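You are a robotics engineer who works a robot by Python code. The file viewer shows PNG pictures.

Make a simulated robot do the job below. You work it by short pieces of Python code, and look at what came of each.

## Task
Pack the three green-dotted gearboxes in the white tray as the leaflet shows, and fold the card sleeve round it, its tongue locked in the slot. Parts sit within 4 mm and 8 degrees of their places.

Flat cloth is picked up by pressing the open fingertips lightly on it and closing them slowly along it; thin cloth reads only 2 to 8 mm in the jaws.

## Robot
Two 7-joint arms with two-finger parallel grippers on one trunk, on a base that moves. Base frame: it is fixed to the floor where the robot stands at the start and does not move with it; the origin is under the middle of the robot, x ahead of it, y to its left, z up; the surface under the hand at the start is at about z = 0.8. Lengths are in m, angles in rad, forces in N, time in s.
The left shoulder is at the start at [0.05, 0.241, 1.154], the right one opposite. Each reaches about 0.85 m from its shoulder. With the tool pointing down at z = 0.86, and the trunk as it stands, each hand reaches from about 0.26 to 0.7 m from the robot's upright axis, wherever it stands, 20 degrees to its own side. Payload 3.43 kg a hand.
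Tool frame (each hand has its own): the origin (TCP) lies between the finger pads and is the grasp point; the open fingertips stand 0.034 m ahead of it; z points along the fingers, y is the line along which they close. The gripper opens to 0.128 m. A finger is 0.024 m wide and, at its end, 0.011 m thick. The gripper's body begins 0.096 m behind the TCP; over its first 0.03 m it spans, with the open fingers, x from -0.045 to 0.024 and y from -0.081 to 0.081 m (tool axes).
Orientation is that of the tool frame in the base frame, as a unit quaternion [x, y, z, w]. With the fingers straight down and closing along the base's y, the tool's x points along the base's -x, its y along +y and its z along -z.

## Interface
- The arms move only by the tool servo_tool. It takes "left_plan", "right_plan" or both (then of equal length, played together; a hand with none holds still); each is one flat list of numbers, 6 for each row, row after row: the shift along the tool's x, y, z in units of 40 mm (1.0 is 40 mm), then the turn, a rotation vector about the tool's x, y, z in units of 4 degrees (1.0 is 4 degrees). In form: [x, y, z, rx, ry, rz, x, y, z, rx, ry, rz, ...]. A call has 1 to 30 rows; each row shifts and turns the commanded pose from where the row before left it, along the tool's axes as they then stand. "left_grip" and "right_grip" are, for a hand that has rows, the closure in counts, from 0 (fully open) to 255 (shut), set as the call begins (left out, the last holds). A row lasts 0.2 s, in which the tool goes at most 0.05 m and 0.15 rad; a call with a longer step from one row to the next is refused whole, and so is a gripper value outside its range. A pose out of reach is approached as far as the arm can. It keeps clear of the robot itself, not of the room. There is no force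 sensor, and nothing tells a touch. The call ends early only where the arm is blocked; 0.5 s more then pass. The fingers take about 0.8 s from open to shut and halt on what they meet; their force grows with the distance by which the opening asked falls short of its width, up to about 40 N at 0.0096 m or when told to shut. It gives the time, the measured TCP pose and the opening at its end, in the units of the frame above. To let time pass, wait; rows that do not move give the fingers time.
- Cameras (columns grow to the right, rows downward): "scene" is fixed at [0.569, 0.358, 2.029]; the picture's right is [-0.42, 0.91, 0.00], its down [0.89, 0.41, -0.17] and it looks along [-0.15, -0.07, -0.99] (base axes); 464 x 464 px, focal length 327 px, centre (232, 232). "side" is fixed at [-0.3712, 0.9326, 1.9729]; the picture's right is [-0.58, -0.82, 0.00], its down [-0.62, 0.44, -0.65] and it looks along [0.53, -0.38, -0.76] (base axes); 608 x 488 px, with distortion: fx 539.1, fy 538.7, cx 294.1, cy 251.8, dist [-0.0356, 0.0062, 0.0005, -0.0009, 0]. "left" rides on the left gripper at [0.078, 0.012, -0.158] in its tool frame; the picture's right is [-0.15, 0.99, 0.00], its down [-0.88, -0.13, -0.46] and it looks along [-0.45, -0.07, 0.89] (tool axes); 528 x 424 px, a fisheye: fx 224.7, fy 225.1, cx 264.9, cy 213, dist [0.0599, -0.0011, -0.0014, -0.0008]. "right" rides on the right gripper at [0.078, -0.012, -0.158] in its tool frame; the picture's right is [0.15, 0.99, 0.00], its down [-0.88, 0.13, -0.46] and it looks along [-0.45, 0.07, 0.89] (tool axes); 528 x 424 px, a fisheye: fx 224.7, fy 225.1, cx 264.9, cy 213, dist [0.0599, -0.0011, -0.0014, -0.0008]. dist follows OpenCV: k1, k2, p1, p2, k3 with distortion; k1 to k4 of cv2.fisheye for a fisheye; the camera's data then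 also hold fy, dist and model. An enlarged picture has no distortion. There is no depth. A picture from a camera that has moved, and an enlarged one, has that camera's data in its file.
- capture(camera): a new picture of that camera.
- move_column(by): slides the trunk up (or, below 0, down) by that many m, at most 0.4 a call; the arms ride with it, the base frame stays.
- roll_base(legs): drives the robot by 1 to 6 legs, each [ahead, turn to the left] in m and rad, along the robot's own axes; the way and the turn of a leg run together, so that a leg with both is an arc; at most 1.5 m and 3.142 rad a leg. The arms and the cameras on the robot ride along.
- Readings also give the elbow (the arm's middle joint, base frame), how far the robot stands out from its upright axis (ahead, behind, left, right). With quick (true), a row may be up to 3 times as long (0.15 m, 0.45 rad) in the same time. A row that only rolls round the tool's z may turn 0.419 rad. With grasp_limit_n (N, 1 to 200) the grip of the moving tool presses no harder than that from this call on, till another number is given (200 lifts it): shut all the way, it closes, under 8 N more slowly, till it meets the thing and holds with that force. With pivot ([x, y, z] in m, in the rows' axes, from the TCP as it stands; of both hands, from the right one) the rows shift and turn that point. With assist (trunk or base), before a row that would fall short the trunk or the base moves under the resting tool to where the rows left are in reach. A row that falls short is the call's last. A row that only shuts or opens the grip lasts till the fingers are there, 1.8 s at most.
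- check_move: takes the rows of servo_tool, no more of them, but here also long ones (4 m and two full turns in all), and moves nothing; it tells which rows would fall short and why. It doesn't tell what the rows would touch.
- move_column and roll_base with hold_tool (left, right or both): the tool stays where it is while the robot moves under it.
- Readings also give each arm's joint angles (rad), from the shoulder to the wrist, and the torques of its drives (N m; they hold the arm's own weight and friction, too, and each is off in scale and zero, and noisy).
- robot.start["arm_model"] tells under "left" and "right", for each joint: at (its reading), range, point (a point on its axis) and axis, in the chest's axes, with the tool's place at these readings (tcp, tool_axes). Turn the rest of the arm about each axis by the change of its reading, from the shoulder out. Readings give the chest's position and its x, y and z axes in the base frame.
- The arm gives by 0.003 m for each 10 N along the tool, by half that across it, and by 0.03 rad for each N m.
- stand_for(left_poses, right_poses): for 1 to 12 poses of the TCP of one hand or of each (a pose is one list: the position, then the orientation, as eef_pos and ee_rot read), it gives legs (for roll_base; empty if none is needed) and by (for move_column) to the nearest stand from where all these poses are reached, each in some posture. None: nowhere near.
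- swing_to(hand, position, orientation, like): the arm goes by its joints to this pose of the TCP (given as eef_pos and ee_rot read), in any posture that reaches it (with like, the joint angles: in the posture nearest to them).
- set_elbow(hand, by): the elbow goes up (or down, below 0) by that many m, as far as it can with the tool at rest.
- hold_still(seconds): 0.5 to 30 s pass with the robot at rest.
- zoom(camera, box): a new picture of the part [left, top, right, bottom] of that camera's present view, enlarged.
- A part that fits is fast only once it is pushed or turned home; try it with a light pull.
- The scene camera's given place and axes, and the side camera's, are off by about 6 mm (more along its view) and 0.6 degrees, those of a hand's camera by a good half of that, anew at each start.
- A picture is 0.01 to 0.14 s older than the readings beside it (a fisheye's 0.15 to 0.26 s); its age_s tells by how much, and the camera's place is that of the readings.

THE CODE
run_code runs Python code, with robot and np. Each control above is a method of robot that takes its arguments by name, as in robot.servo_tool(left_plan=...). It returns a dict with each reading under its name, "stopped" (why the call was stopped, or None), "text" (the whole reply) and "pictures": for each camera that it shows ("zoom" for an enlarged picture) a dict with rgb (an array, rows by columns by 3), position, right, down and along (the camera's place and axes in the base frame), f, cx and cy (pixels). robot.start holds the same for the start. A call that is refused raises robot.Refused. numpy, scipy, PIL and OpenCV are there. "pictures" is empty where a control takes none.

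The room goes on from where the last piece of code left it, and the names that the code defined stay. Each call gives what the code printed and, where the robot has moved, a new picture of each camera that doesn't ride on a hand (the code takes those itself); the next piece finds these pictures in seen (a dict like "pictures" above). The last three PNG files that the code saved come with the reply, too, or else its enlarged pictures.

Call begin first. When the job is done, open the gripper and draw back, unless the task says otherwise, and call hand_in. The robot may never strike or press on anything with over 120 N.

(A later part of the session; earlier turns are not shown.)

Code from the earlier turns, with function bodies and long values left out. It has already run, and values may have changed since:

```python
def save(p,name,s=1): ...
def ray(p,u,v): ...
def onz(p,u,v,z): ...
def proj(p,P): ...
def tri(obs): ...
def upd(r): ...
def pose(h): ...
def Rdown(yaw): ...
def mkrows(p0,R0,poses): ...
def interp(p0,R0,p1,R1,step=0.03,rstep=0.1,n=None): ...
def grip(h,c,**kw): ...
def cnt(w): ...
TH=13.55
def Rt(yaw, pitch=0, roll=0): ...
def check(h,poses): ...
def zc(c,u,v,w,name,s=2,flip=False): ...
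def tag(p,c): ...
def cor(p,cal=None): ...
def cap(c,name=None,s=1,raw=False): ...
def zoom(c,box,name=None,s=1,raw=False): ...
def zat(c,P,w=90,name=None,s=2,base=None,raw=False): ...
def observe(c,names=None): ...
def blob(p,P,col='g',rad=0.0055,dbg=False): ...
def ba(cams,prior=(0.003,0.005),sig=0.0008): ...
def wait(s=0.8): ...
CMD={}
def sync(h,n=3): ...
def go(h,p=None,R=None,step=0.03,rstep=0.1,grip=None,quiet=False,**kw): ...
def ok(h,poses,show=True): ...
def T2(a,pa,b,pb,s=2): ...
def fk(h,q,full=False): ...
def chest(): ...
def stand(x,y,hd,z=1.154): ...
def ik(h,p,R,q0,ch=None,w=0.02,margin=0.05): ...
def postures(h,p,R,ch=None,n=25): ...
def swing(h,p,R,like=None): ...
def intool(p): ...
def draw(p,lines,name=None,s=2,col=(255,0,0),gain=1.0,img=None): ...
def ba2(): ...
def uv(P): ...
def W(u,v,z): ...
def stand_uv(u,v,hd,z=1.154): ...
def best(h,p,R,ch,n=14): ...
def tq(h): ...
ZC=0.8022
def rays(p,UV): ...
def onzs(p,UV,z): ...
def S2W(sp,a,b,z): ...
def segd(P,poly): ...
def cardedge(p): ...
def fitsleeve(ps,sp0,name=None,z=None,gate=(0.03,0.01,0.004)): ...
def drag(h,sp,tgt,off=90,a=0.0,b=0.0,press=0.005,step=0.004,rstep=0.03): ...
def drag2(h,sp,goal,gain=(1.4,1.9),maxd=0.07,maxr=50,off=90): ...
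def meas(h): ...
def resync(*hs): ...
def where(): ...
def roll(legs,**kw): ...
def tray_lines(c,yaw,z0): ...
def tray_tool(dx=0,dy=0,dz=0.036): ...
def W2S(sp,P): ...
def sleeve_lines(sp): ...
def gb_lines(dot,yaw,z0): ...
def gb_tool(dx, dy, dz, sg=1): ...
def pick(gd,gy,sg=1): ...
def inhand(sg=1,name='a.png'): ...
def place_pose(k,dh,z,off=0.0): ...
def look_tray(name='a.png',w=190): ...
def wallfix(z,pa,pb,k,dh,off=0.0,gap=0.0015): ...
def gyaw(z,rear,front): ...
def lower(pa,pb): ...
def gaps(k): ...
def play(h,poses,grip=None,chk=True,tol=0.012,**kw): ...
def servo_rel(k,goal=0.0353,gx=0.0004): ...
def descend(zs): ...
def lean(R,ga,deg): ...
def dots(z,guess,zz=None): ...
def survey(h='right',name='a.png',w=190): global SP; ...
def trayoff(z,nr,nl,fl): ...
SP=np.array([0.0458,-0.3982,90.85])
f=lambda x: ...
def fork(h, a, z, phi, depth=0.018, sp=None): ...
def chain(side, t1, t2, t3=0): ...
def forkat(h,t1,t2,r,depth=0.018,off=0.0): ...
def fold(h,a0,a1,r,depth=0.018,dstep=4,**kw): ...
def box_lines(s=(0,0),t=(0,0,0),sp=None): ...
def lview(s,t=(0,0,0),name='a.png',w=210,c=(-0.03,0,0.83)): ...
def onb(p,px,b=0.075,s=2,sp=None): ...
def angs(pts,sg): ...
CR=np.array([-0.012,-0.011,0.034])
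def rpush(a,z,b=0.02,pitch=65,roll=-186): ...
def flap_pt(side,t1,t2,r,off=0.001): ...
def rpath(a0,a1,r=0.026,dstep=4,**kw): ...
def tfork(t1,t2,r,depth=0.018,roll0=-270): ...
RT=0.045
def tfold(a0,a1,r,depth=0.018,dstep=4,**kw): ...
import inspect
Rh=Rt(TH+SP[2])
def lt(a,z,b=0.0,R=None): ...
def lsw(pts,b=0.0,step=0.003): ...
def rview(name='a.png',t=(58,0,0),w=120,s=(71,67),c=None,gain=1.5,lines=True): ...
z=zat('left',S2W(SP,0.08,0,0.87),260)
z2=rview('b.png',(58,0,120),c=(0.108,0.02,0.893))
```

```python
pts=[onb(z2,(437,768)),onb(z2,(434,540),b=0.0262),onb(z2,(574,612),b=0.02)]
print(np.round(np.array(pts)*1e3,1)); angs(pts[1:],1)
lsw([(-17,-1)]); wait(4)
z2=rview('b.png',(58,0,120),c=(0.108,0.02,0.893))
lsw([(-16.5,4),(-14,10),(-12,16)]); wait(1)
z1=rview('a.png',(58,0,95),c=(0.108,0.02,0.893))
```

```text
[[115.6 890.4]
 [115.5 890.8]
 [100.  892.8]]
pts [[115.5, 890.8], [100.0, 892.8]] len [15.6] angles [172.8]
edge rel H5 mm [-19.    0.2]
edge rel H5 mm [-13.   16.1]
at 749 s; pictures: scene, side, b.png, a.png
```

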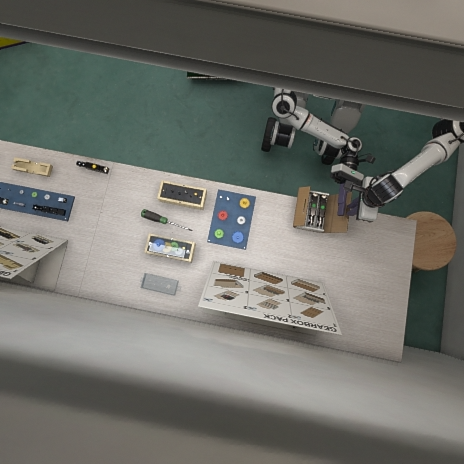

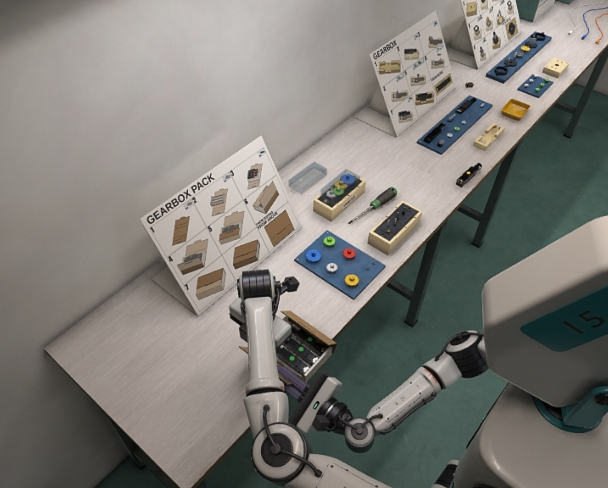

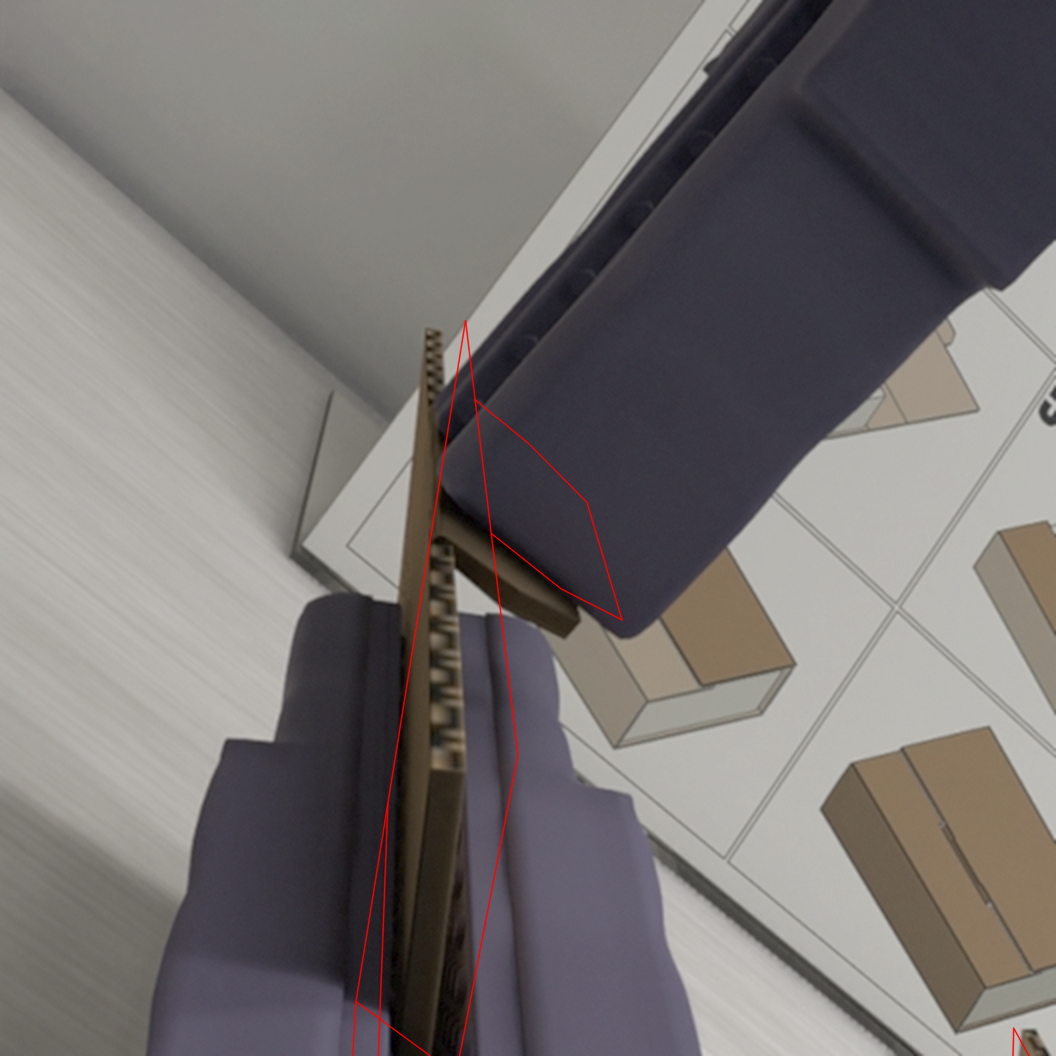

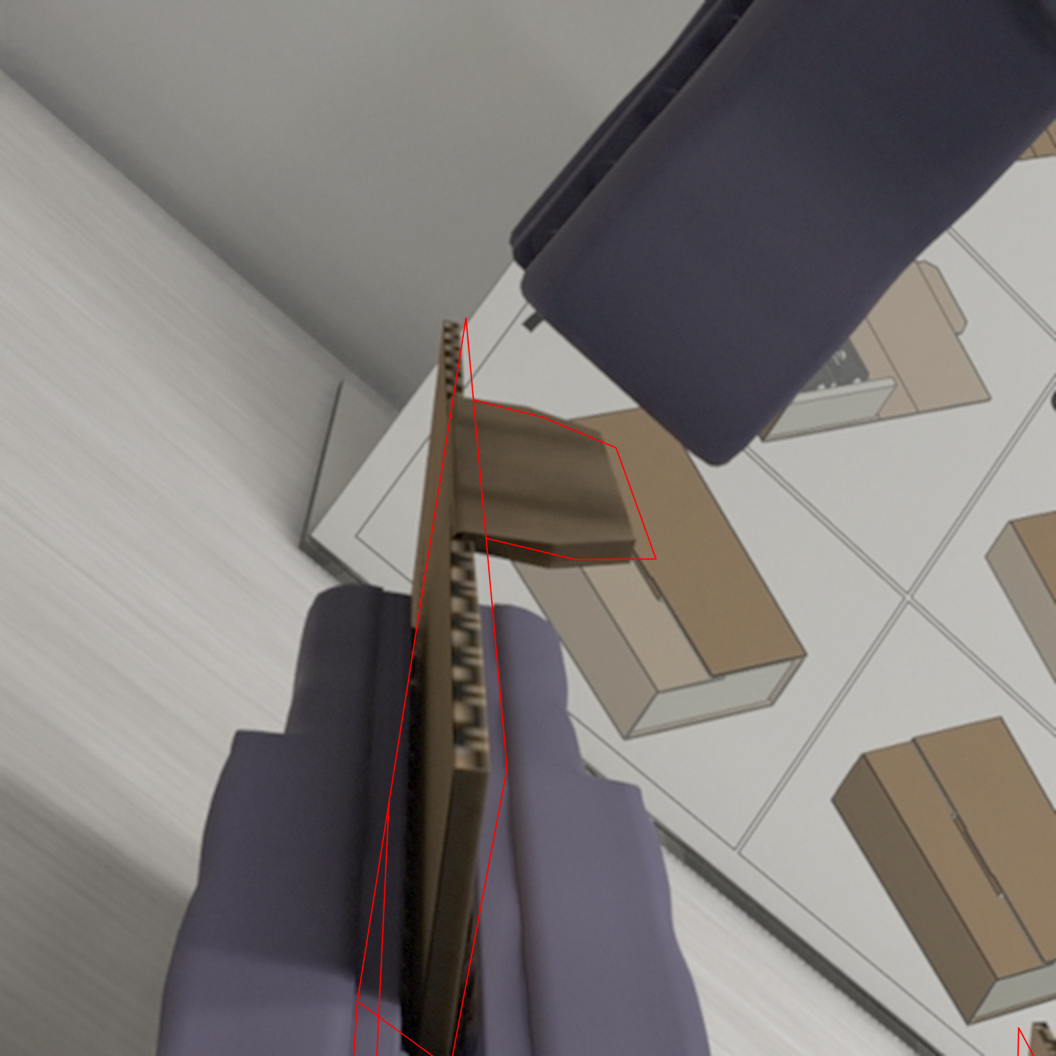

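```python
pts=[onb(z1,(440,1050)),onb(z1,(470,770))]; angs(pts,1)
pts=[onb(z1,(465,540),b=0.0262),onb(z1,(550,555),b=0.0262),onb(z1,(632,552),b=0.02)]; angs(pts,1)
go('left',*lt(0.095,0.96),step=0.015); wait(3)
z1=rview('a.png',(58,0,95),c=(0.108,0.02,0.893),w=90)
z=zat('left',S2W(SP,0.06,0,0.87),260); draw(z,box_lines((71,67),(58,0,95)),'b.png',gain=1.3)
z=zat('side',S2W(SP,0.03,0,0.85),130,'c.png')
```

```text
pts [[102.2, 875.5], [114.4, 892.4]] len [20.8] angles [54.3]
pts [[114.0, 892.7], [107.5, 896.5], [100.5, 900.3]] len [7.5 8. ] angles [149.5   1.8]
left at [0.1598 0.6312 0.994 ] err mm [ 1.8 -1.1  0. ] rot deg [-0.16 -0.02  0.14] w 0.0149
at 753 s; pictures: scene, side, a.png, b.png, c.png
```

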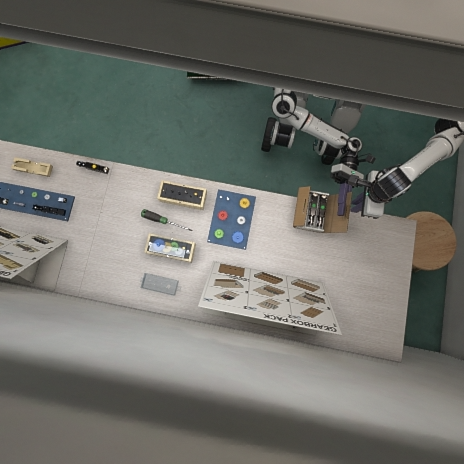

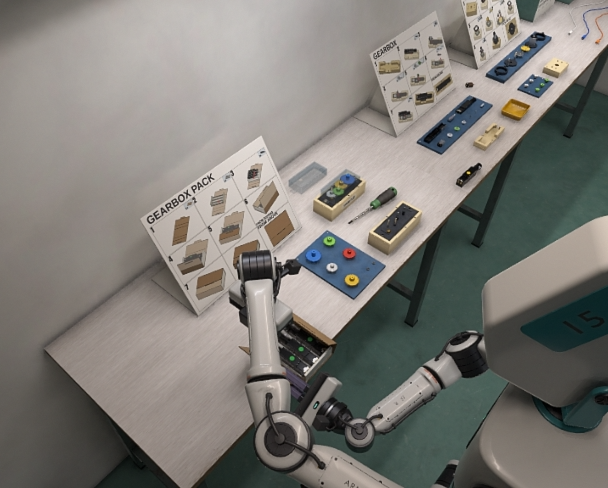

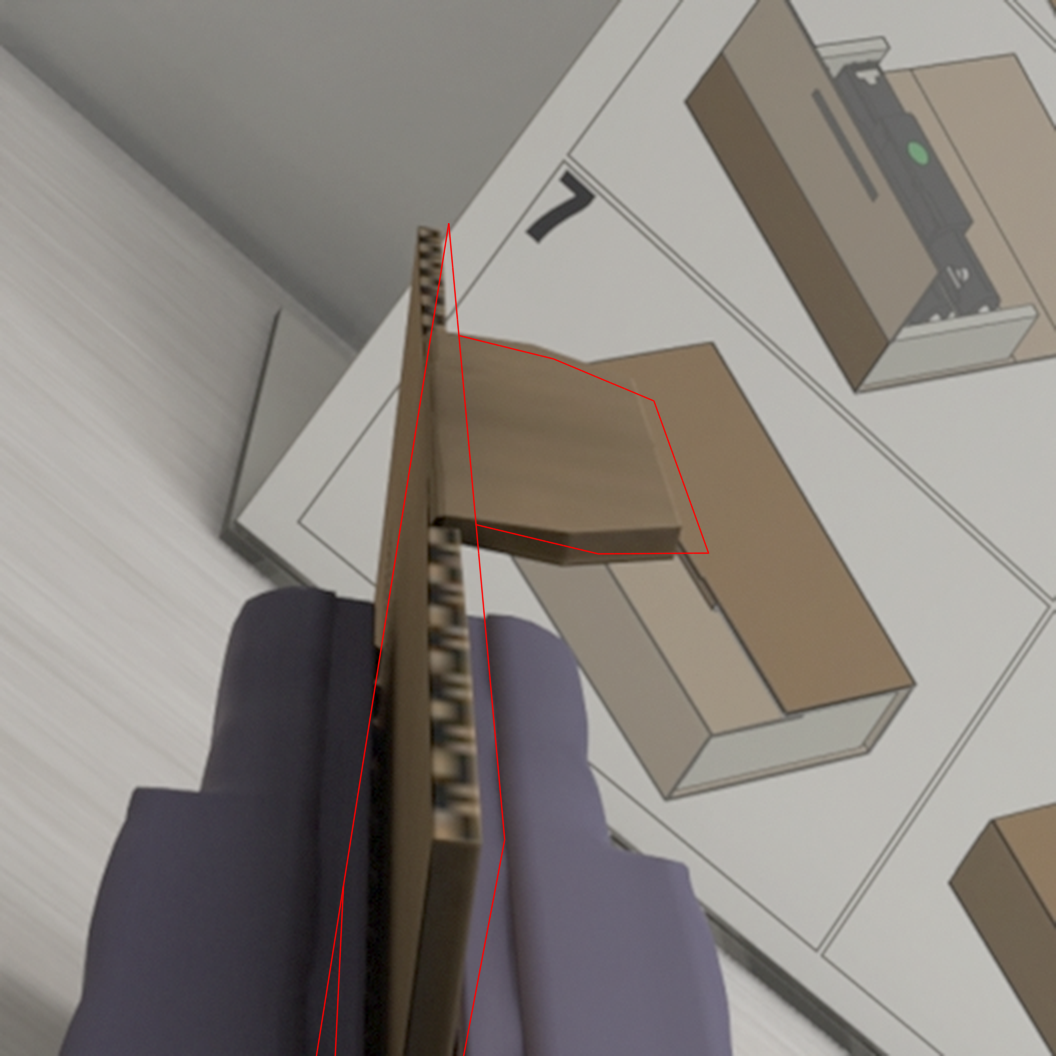

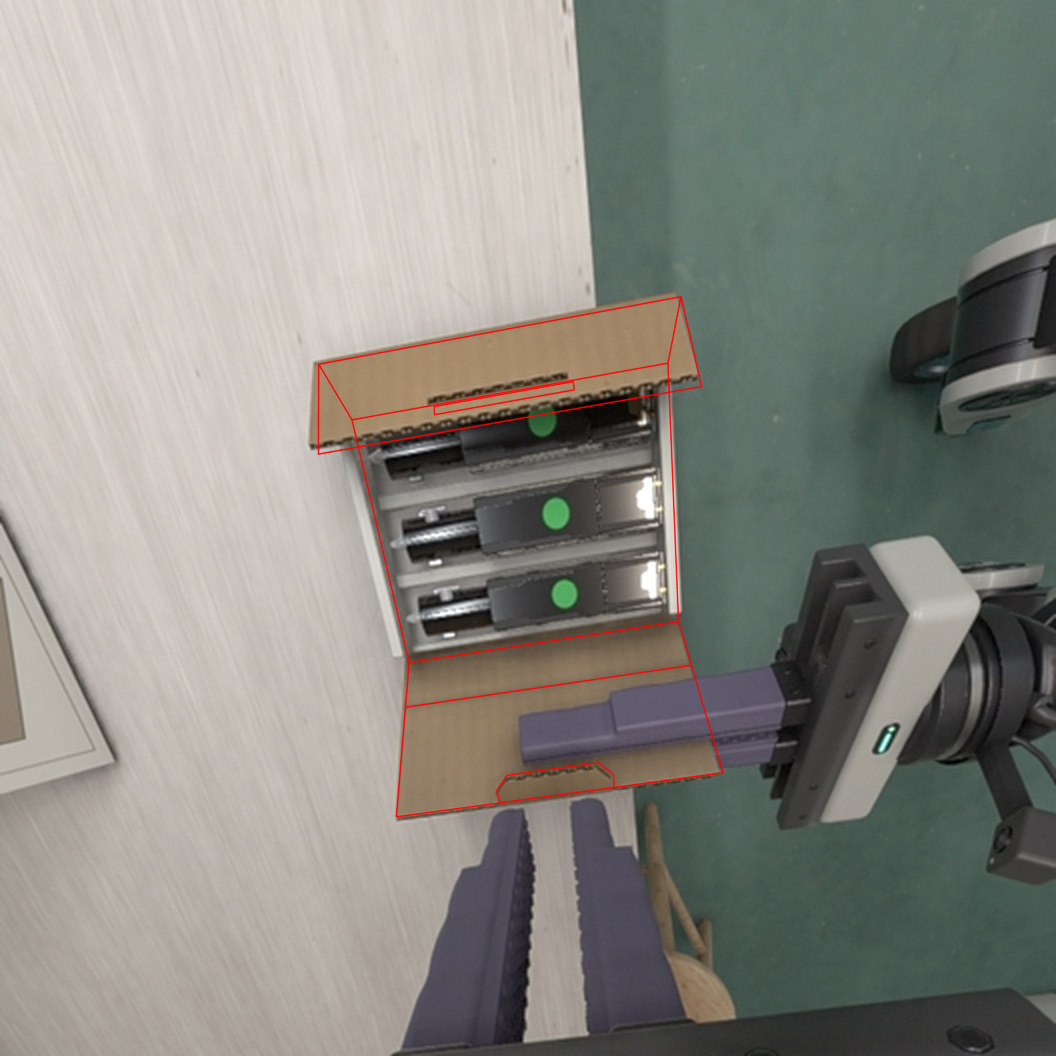

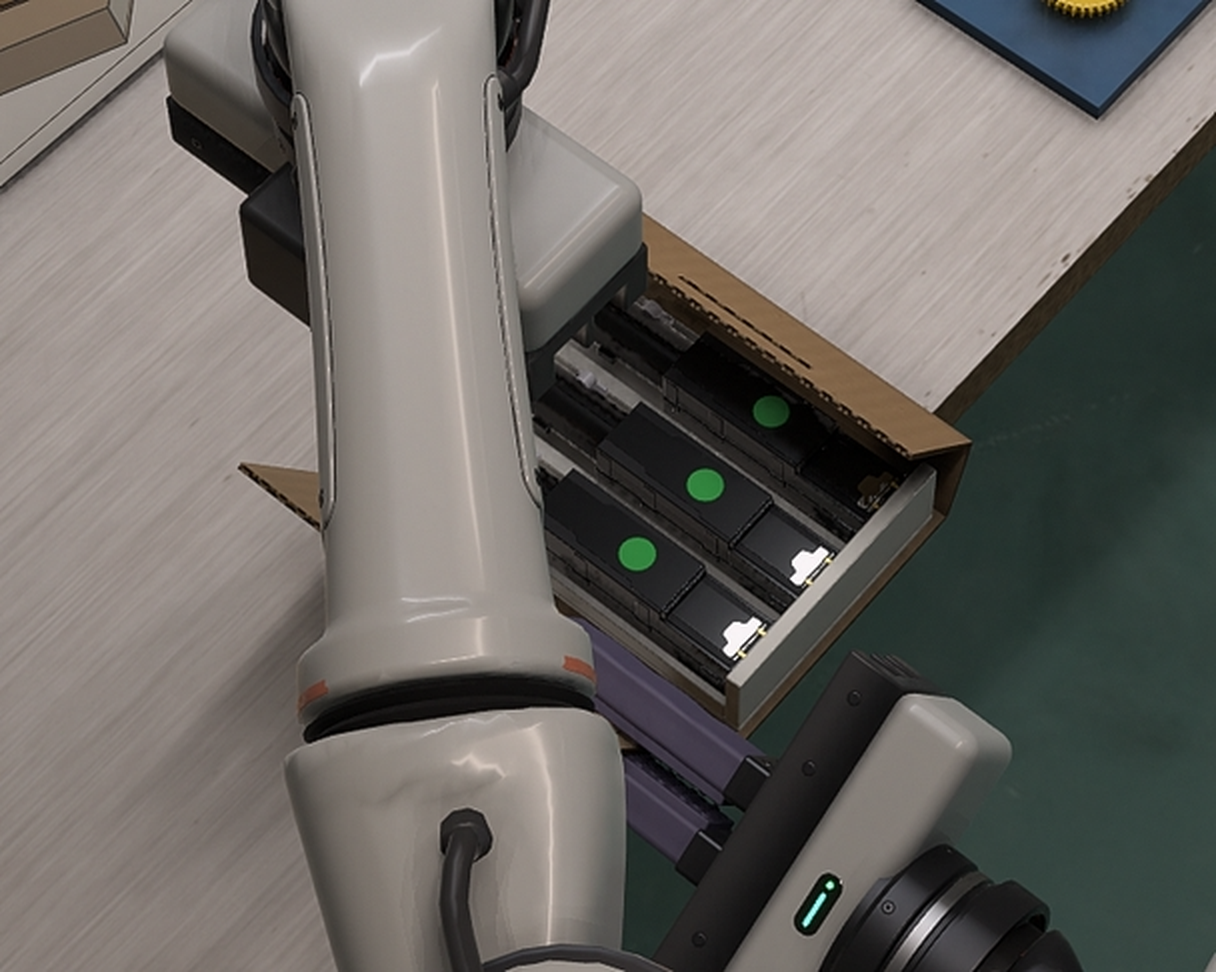

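```python
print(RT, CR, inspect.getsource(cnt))
tfold((58,0),(67,0),RT,0.088)
grip('right',cnt(0.010)); wait()
z1=rview('a.png',(67,0,94),c=(0.095,0.02,0.895),w=150)
```

```text
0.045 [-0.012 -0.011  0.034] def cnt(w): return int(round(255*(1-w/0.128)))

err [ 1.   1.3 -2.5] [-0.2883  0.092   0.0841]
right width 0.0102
at 757 s; pictures: scene, side, a.png
```

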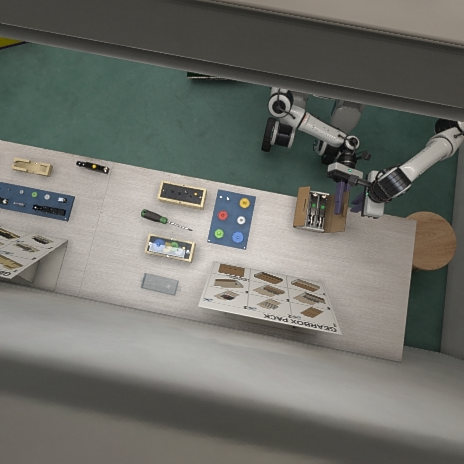

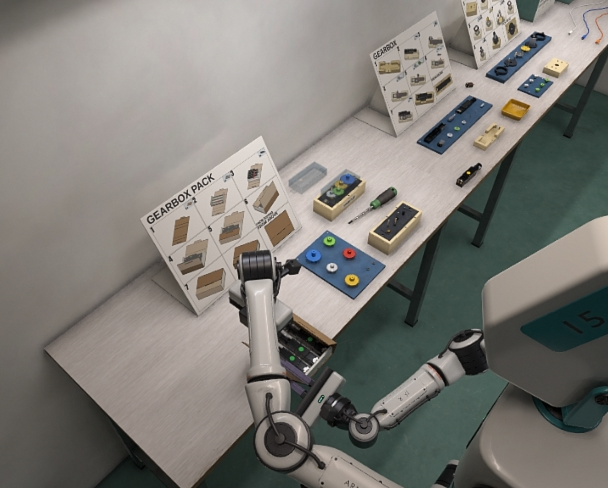

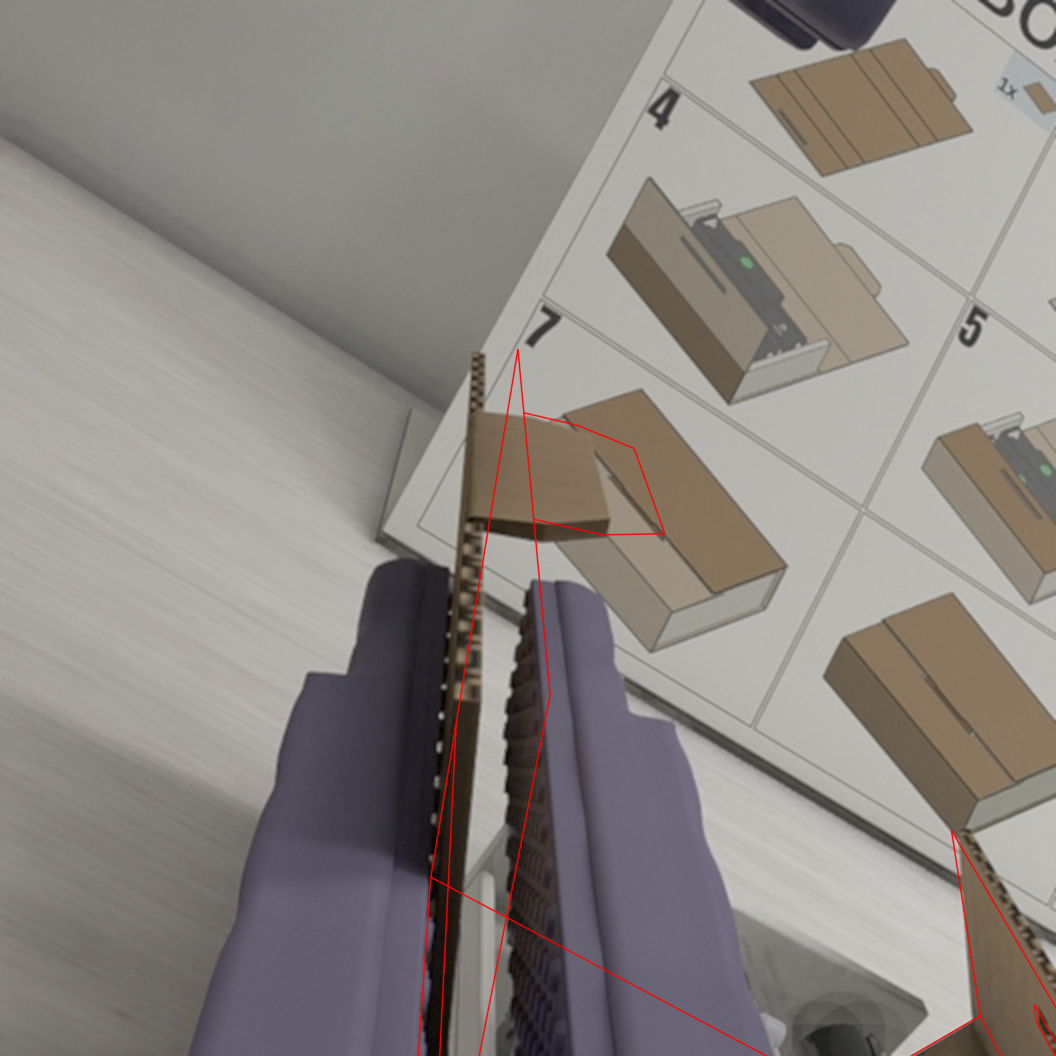

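```python
tfold((67,0),(62,0),RT,0.088)
z1=rview('a.png',(62,0,94),c=(0.1,0.02,0.893),w=150)
```

```text
err [-0.2 -0.5 -1.8] [0.0051 0.1698 0.0476]
at 758 s; pictures: scene, side, a.png
```

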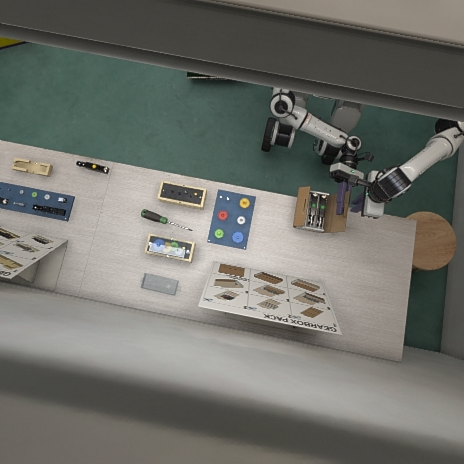

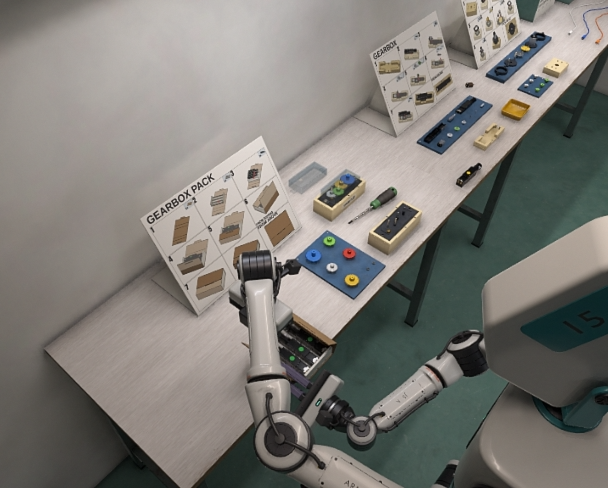

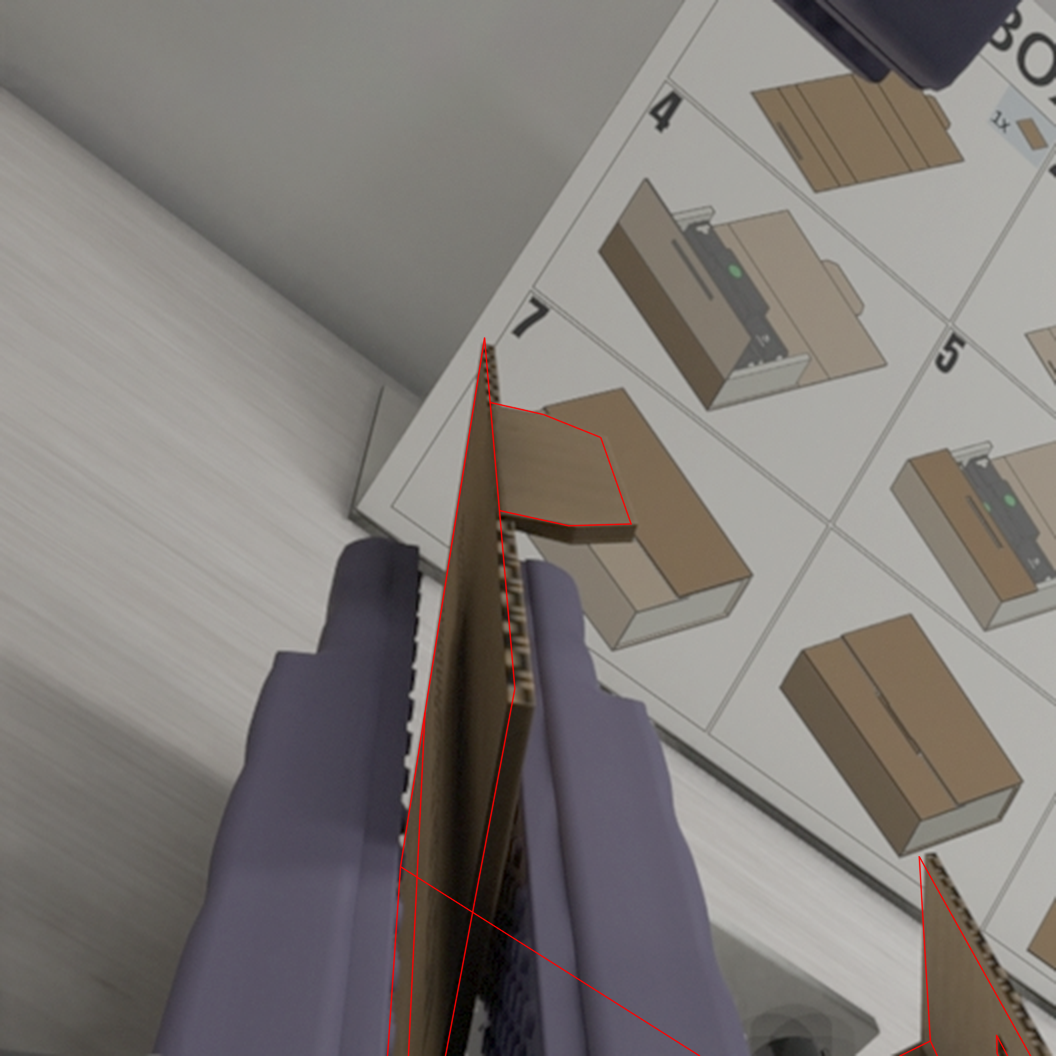

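```python
tfold((62,0),(64,0),RT,0.088)
go('right',*tfork(64,0,RT,0.06),step=0.008); wait(0.5)
z=zat('left',S2W(SP,0.06,0,0.87),260); draw(z,box_lines((71,67),(62.4,0,94)),'b.png',gain=1.3)
go('right',*tfork(64,0,RT,-0.035),step=0.012); wait()
z=zat('left',S2W(SP,0.04,0,0.86),200); draw(z,box_lines((71,67),(62.4,0,94)),'c.png',gain=1.3)
z1=rview('a.png',(62.4,0,94),c=(0.06,0.04,0.86),w=260)
```

```text
err [ 0.5  0.9 -1.3] [-0.4407 -0.0604  0.024 ]
right at [0.1146 0.6054 0.8726] err mm [-0.1  1.5 -1.6] rot deg [-0.44 -0.06  0.02] w 0.0102
right at [0.0199 0.5806 0.8724] err mm [-2.8  0.3 -1.8] rot deg [-0.36 -0.03  0.1 ] w 0.0102
at 764 s; pictures: scene, side, b.png, c.png, a.png
```

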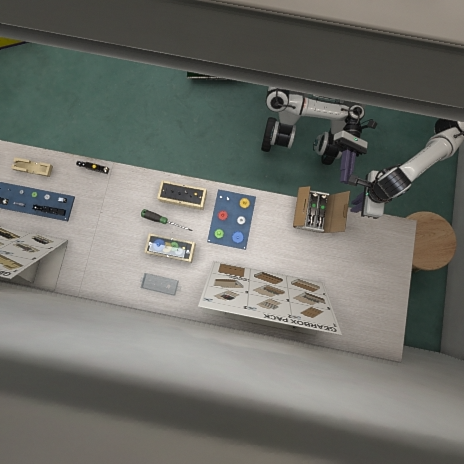

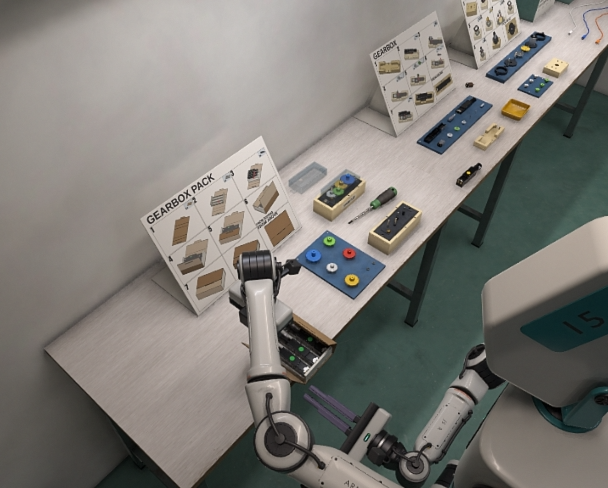

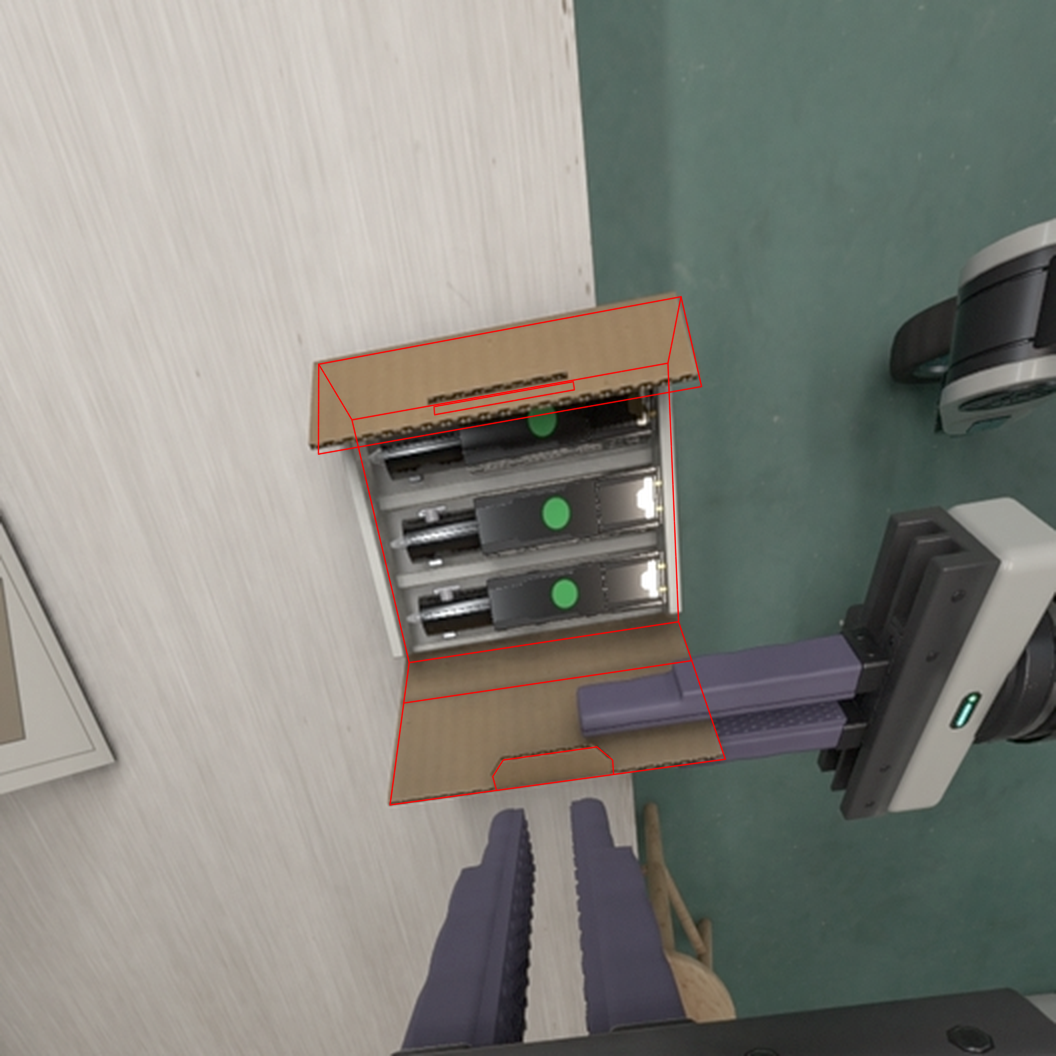

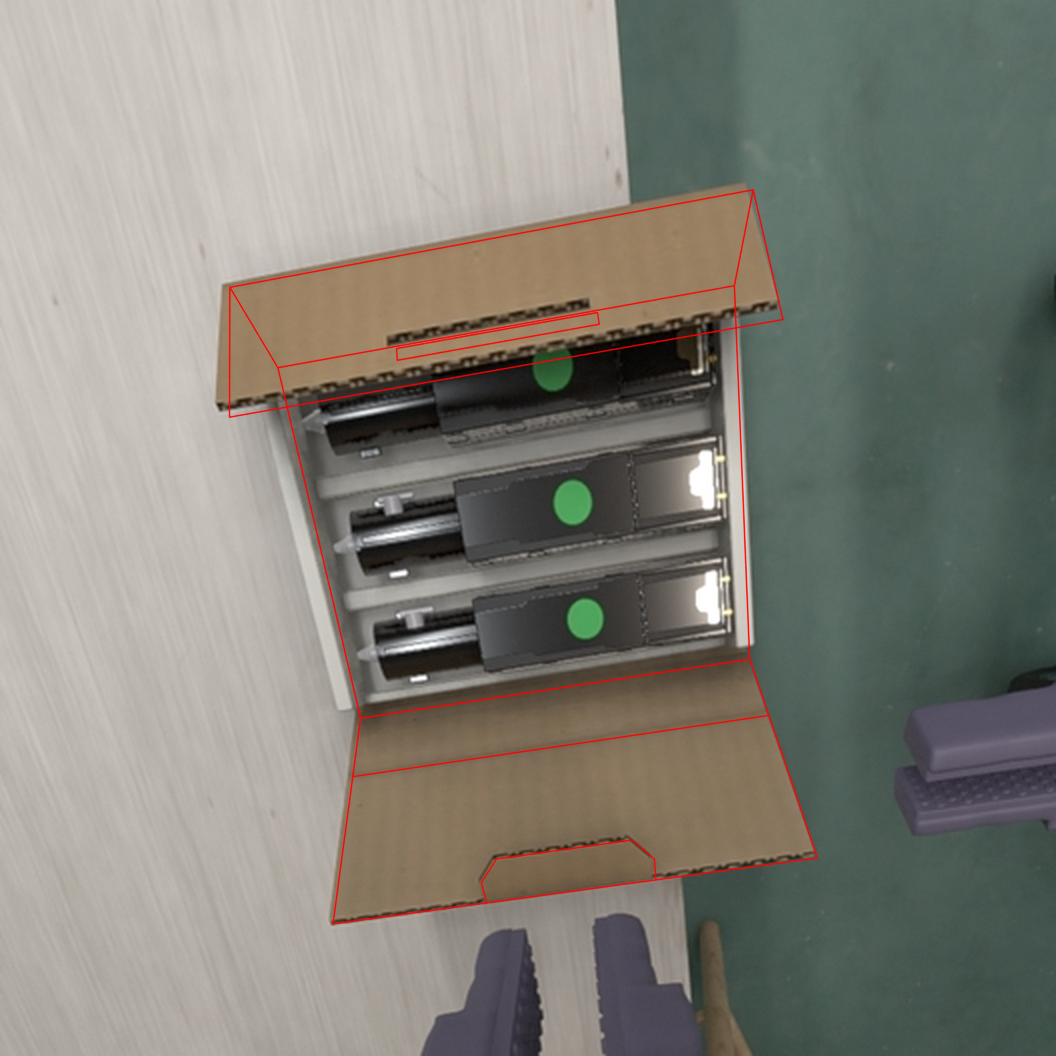

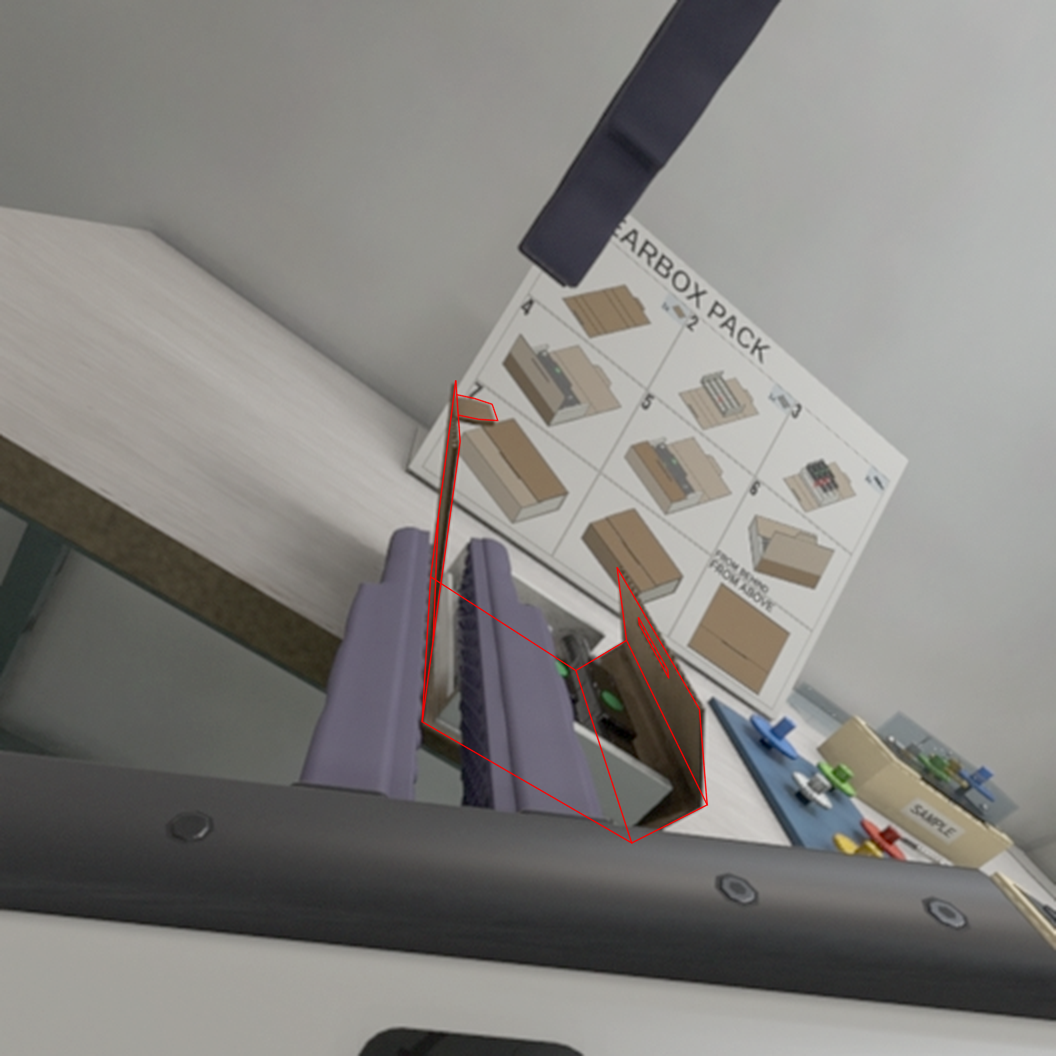

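```python
grip('right',255)
p,R=CMD['right']
go('right',S2W(SP,0.07,0.14,0.92),R)
P0=flap_pt('s',69,65,0.026); print(P0)
pe,Re=rpush(P0[0]-0.02,P0[1]+0.035,b=0.11)
go('right',pe,Re)
go('left',S2W(SP,0.03,0.0,0.975),Rh); wait()
z=zat('left',S2W(SP,0.0,0,0.83),190); draw(z,tray_lines(S2W(SP,0,0,0),TH+SP[2]-90,ZC)+box_lines((69,65),(62.4,0,94))[-2:],'b.png',gain=1.3); Zl=z
z=zat('right',S2W(SP,0.0,0.05,0.83),220); draw(z,tray_lines(S2W(SP,0,0,0),TH+SP[2]-90,ZC)+box_lines((69,65),(62.4,0,94)),'a.png',gain=1.4); Zr=z
```

```text
right width 0.0
right at [0.0317 0.5627 0.9183] err mm [ 0.1  1.1 -1.7] rot deg [-0.46  0.13  0.14] w 0.0
[-0.0504  0.8544]
right at [0.073  0.4184 0.9137] err mm [-0.5  1.  -1.9] rot deg [-0.01 -0.02 -0.05] w 0.0
left at [0.1784 0.5557 0.9753] err mm [ 1.2 -2.   0.3] rot deg [-0.09  0.07  0.14] w 0.0149
at 769 s; pictures: scene, side, b.png, a.png
```

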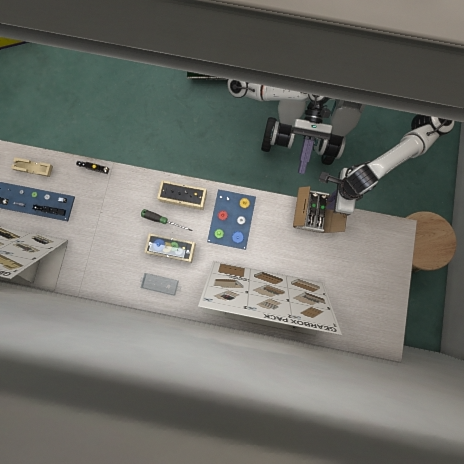

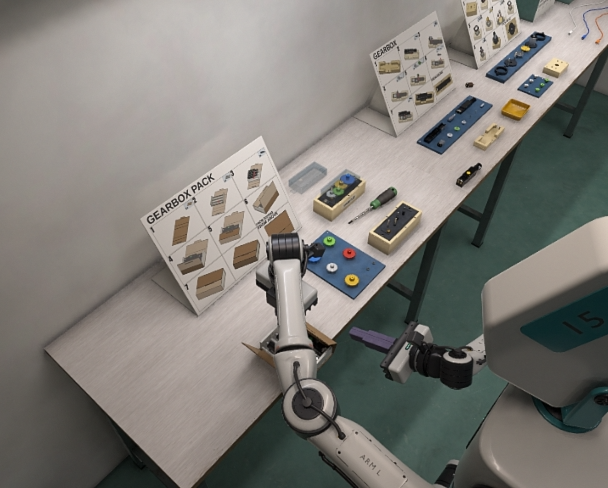

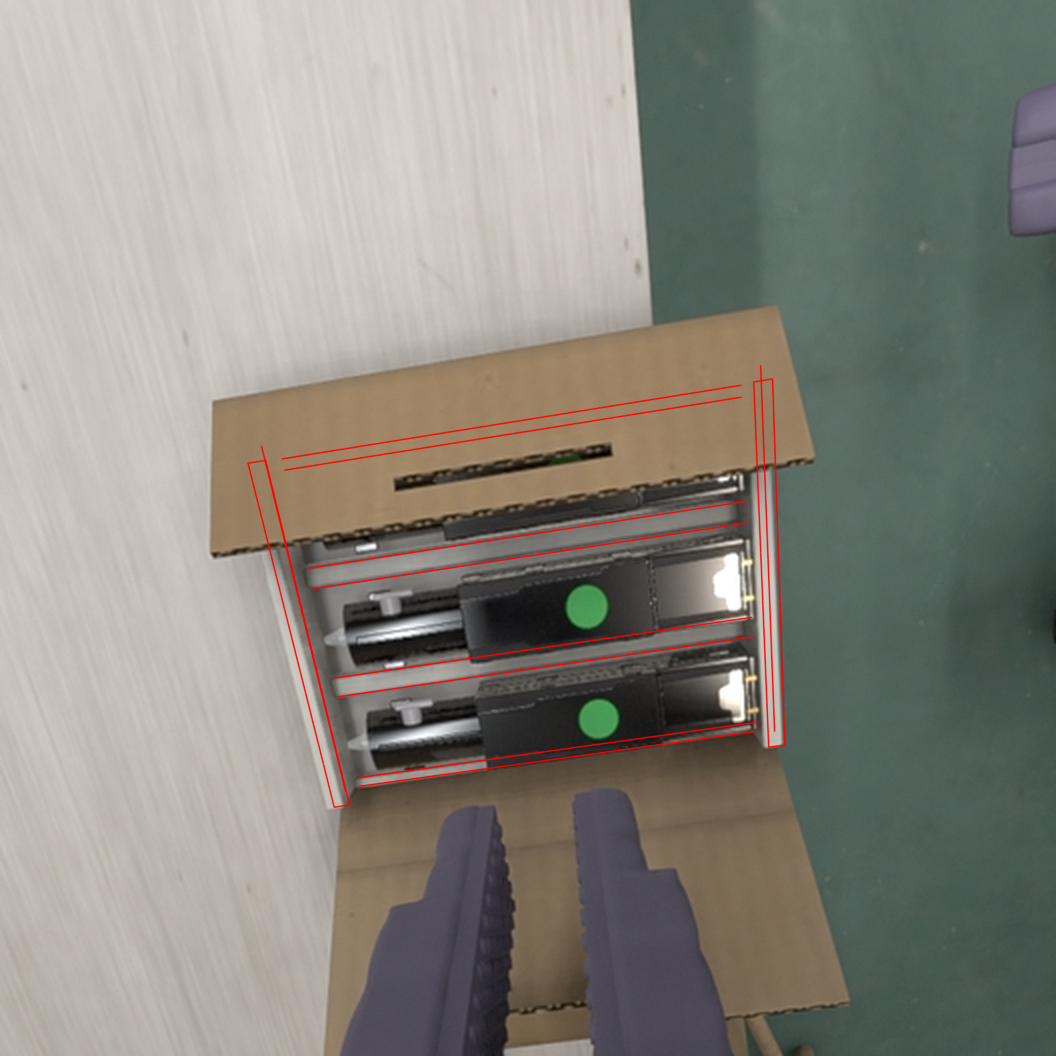

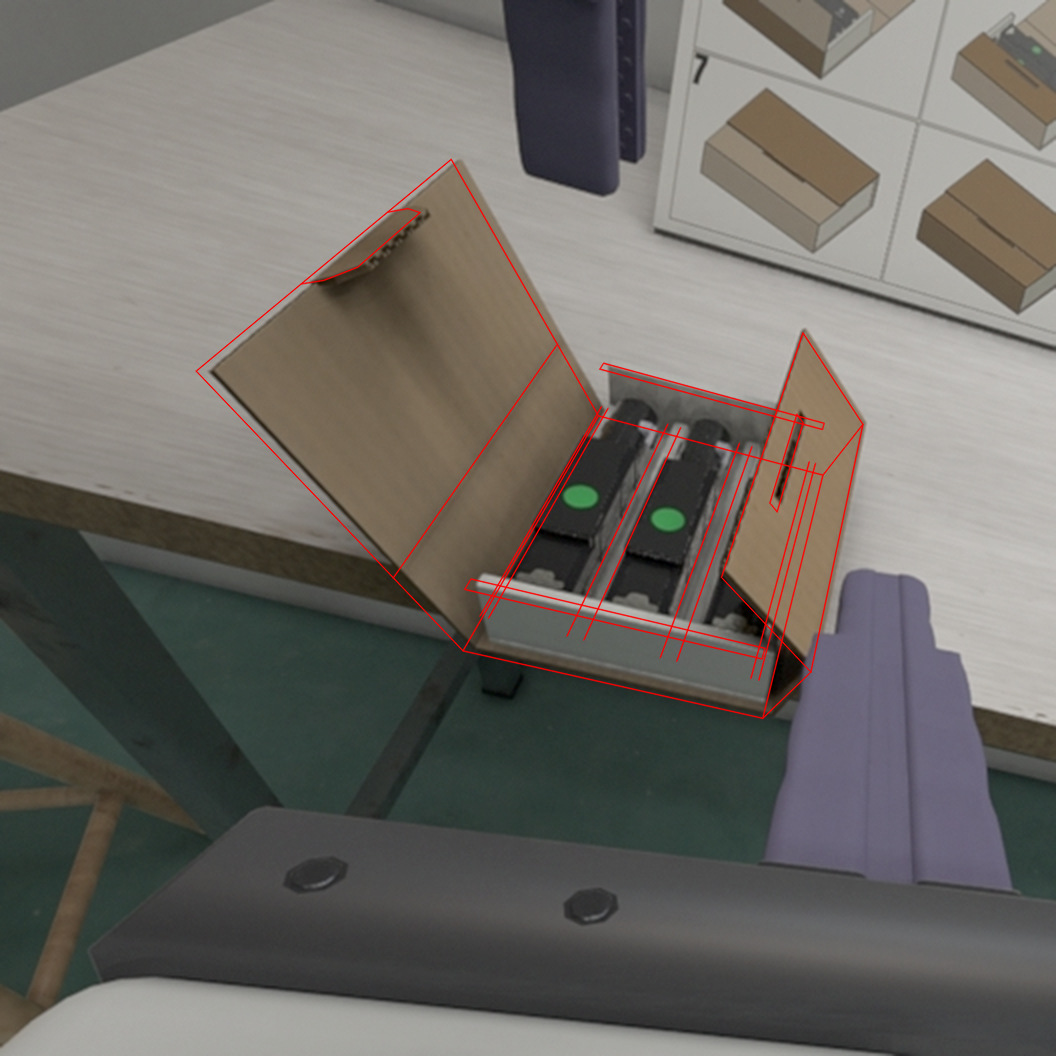

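```python
go('left',S2W(SP,0.031,0.008,0.88),Rh,step=0.02)
go('left',S2W(SP,0.031,0.008,0.860),Rh,step=0.005); wait(0.5); print(W2S(SP,pose('left')[0]),tq('left'))
go('right',*rpush(P0[0]-0.014,P0[1]+0.018,b=0.02),step=0.02); wait()
z=zat('right',S2W(SP,-0.02,0.03,0.84),200); draw(z,box_lines((69,65),(62.4,0,94)),'a.png',gain=1.4); Zr=z
lview((69,65),(62.4,0,94),'b.png',w=260)
```

```text
left at [0.1705 0.5575 0.879 ] err mm [ 1.3  0.8 -1. ] rot deg [-0.09  0.07  0.14] w 0.0149
left at [0.1698 0.5563 0.8654] err mm [ 0.6 -0.4  5.4] rot deg [-0.16 -0.02  0.14] w 0.0149
[0.0304 0.0074 0.8654] [ 9.34 -1.03  3.88  0.83  0.04 -0.63  0.  ]
right at [0.1588 0.4444 0.8965] err mm [-0.4 -1.2 -2.1] rot deg [-0.12 -0.15 -0.28] w 0.0
at 774 s; pictures: scene, side, a.png, b.png
```

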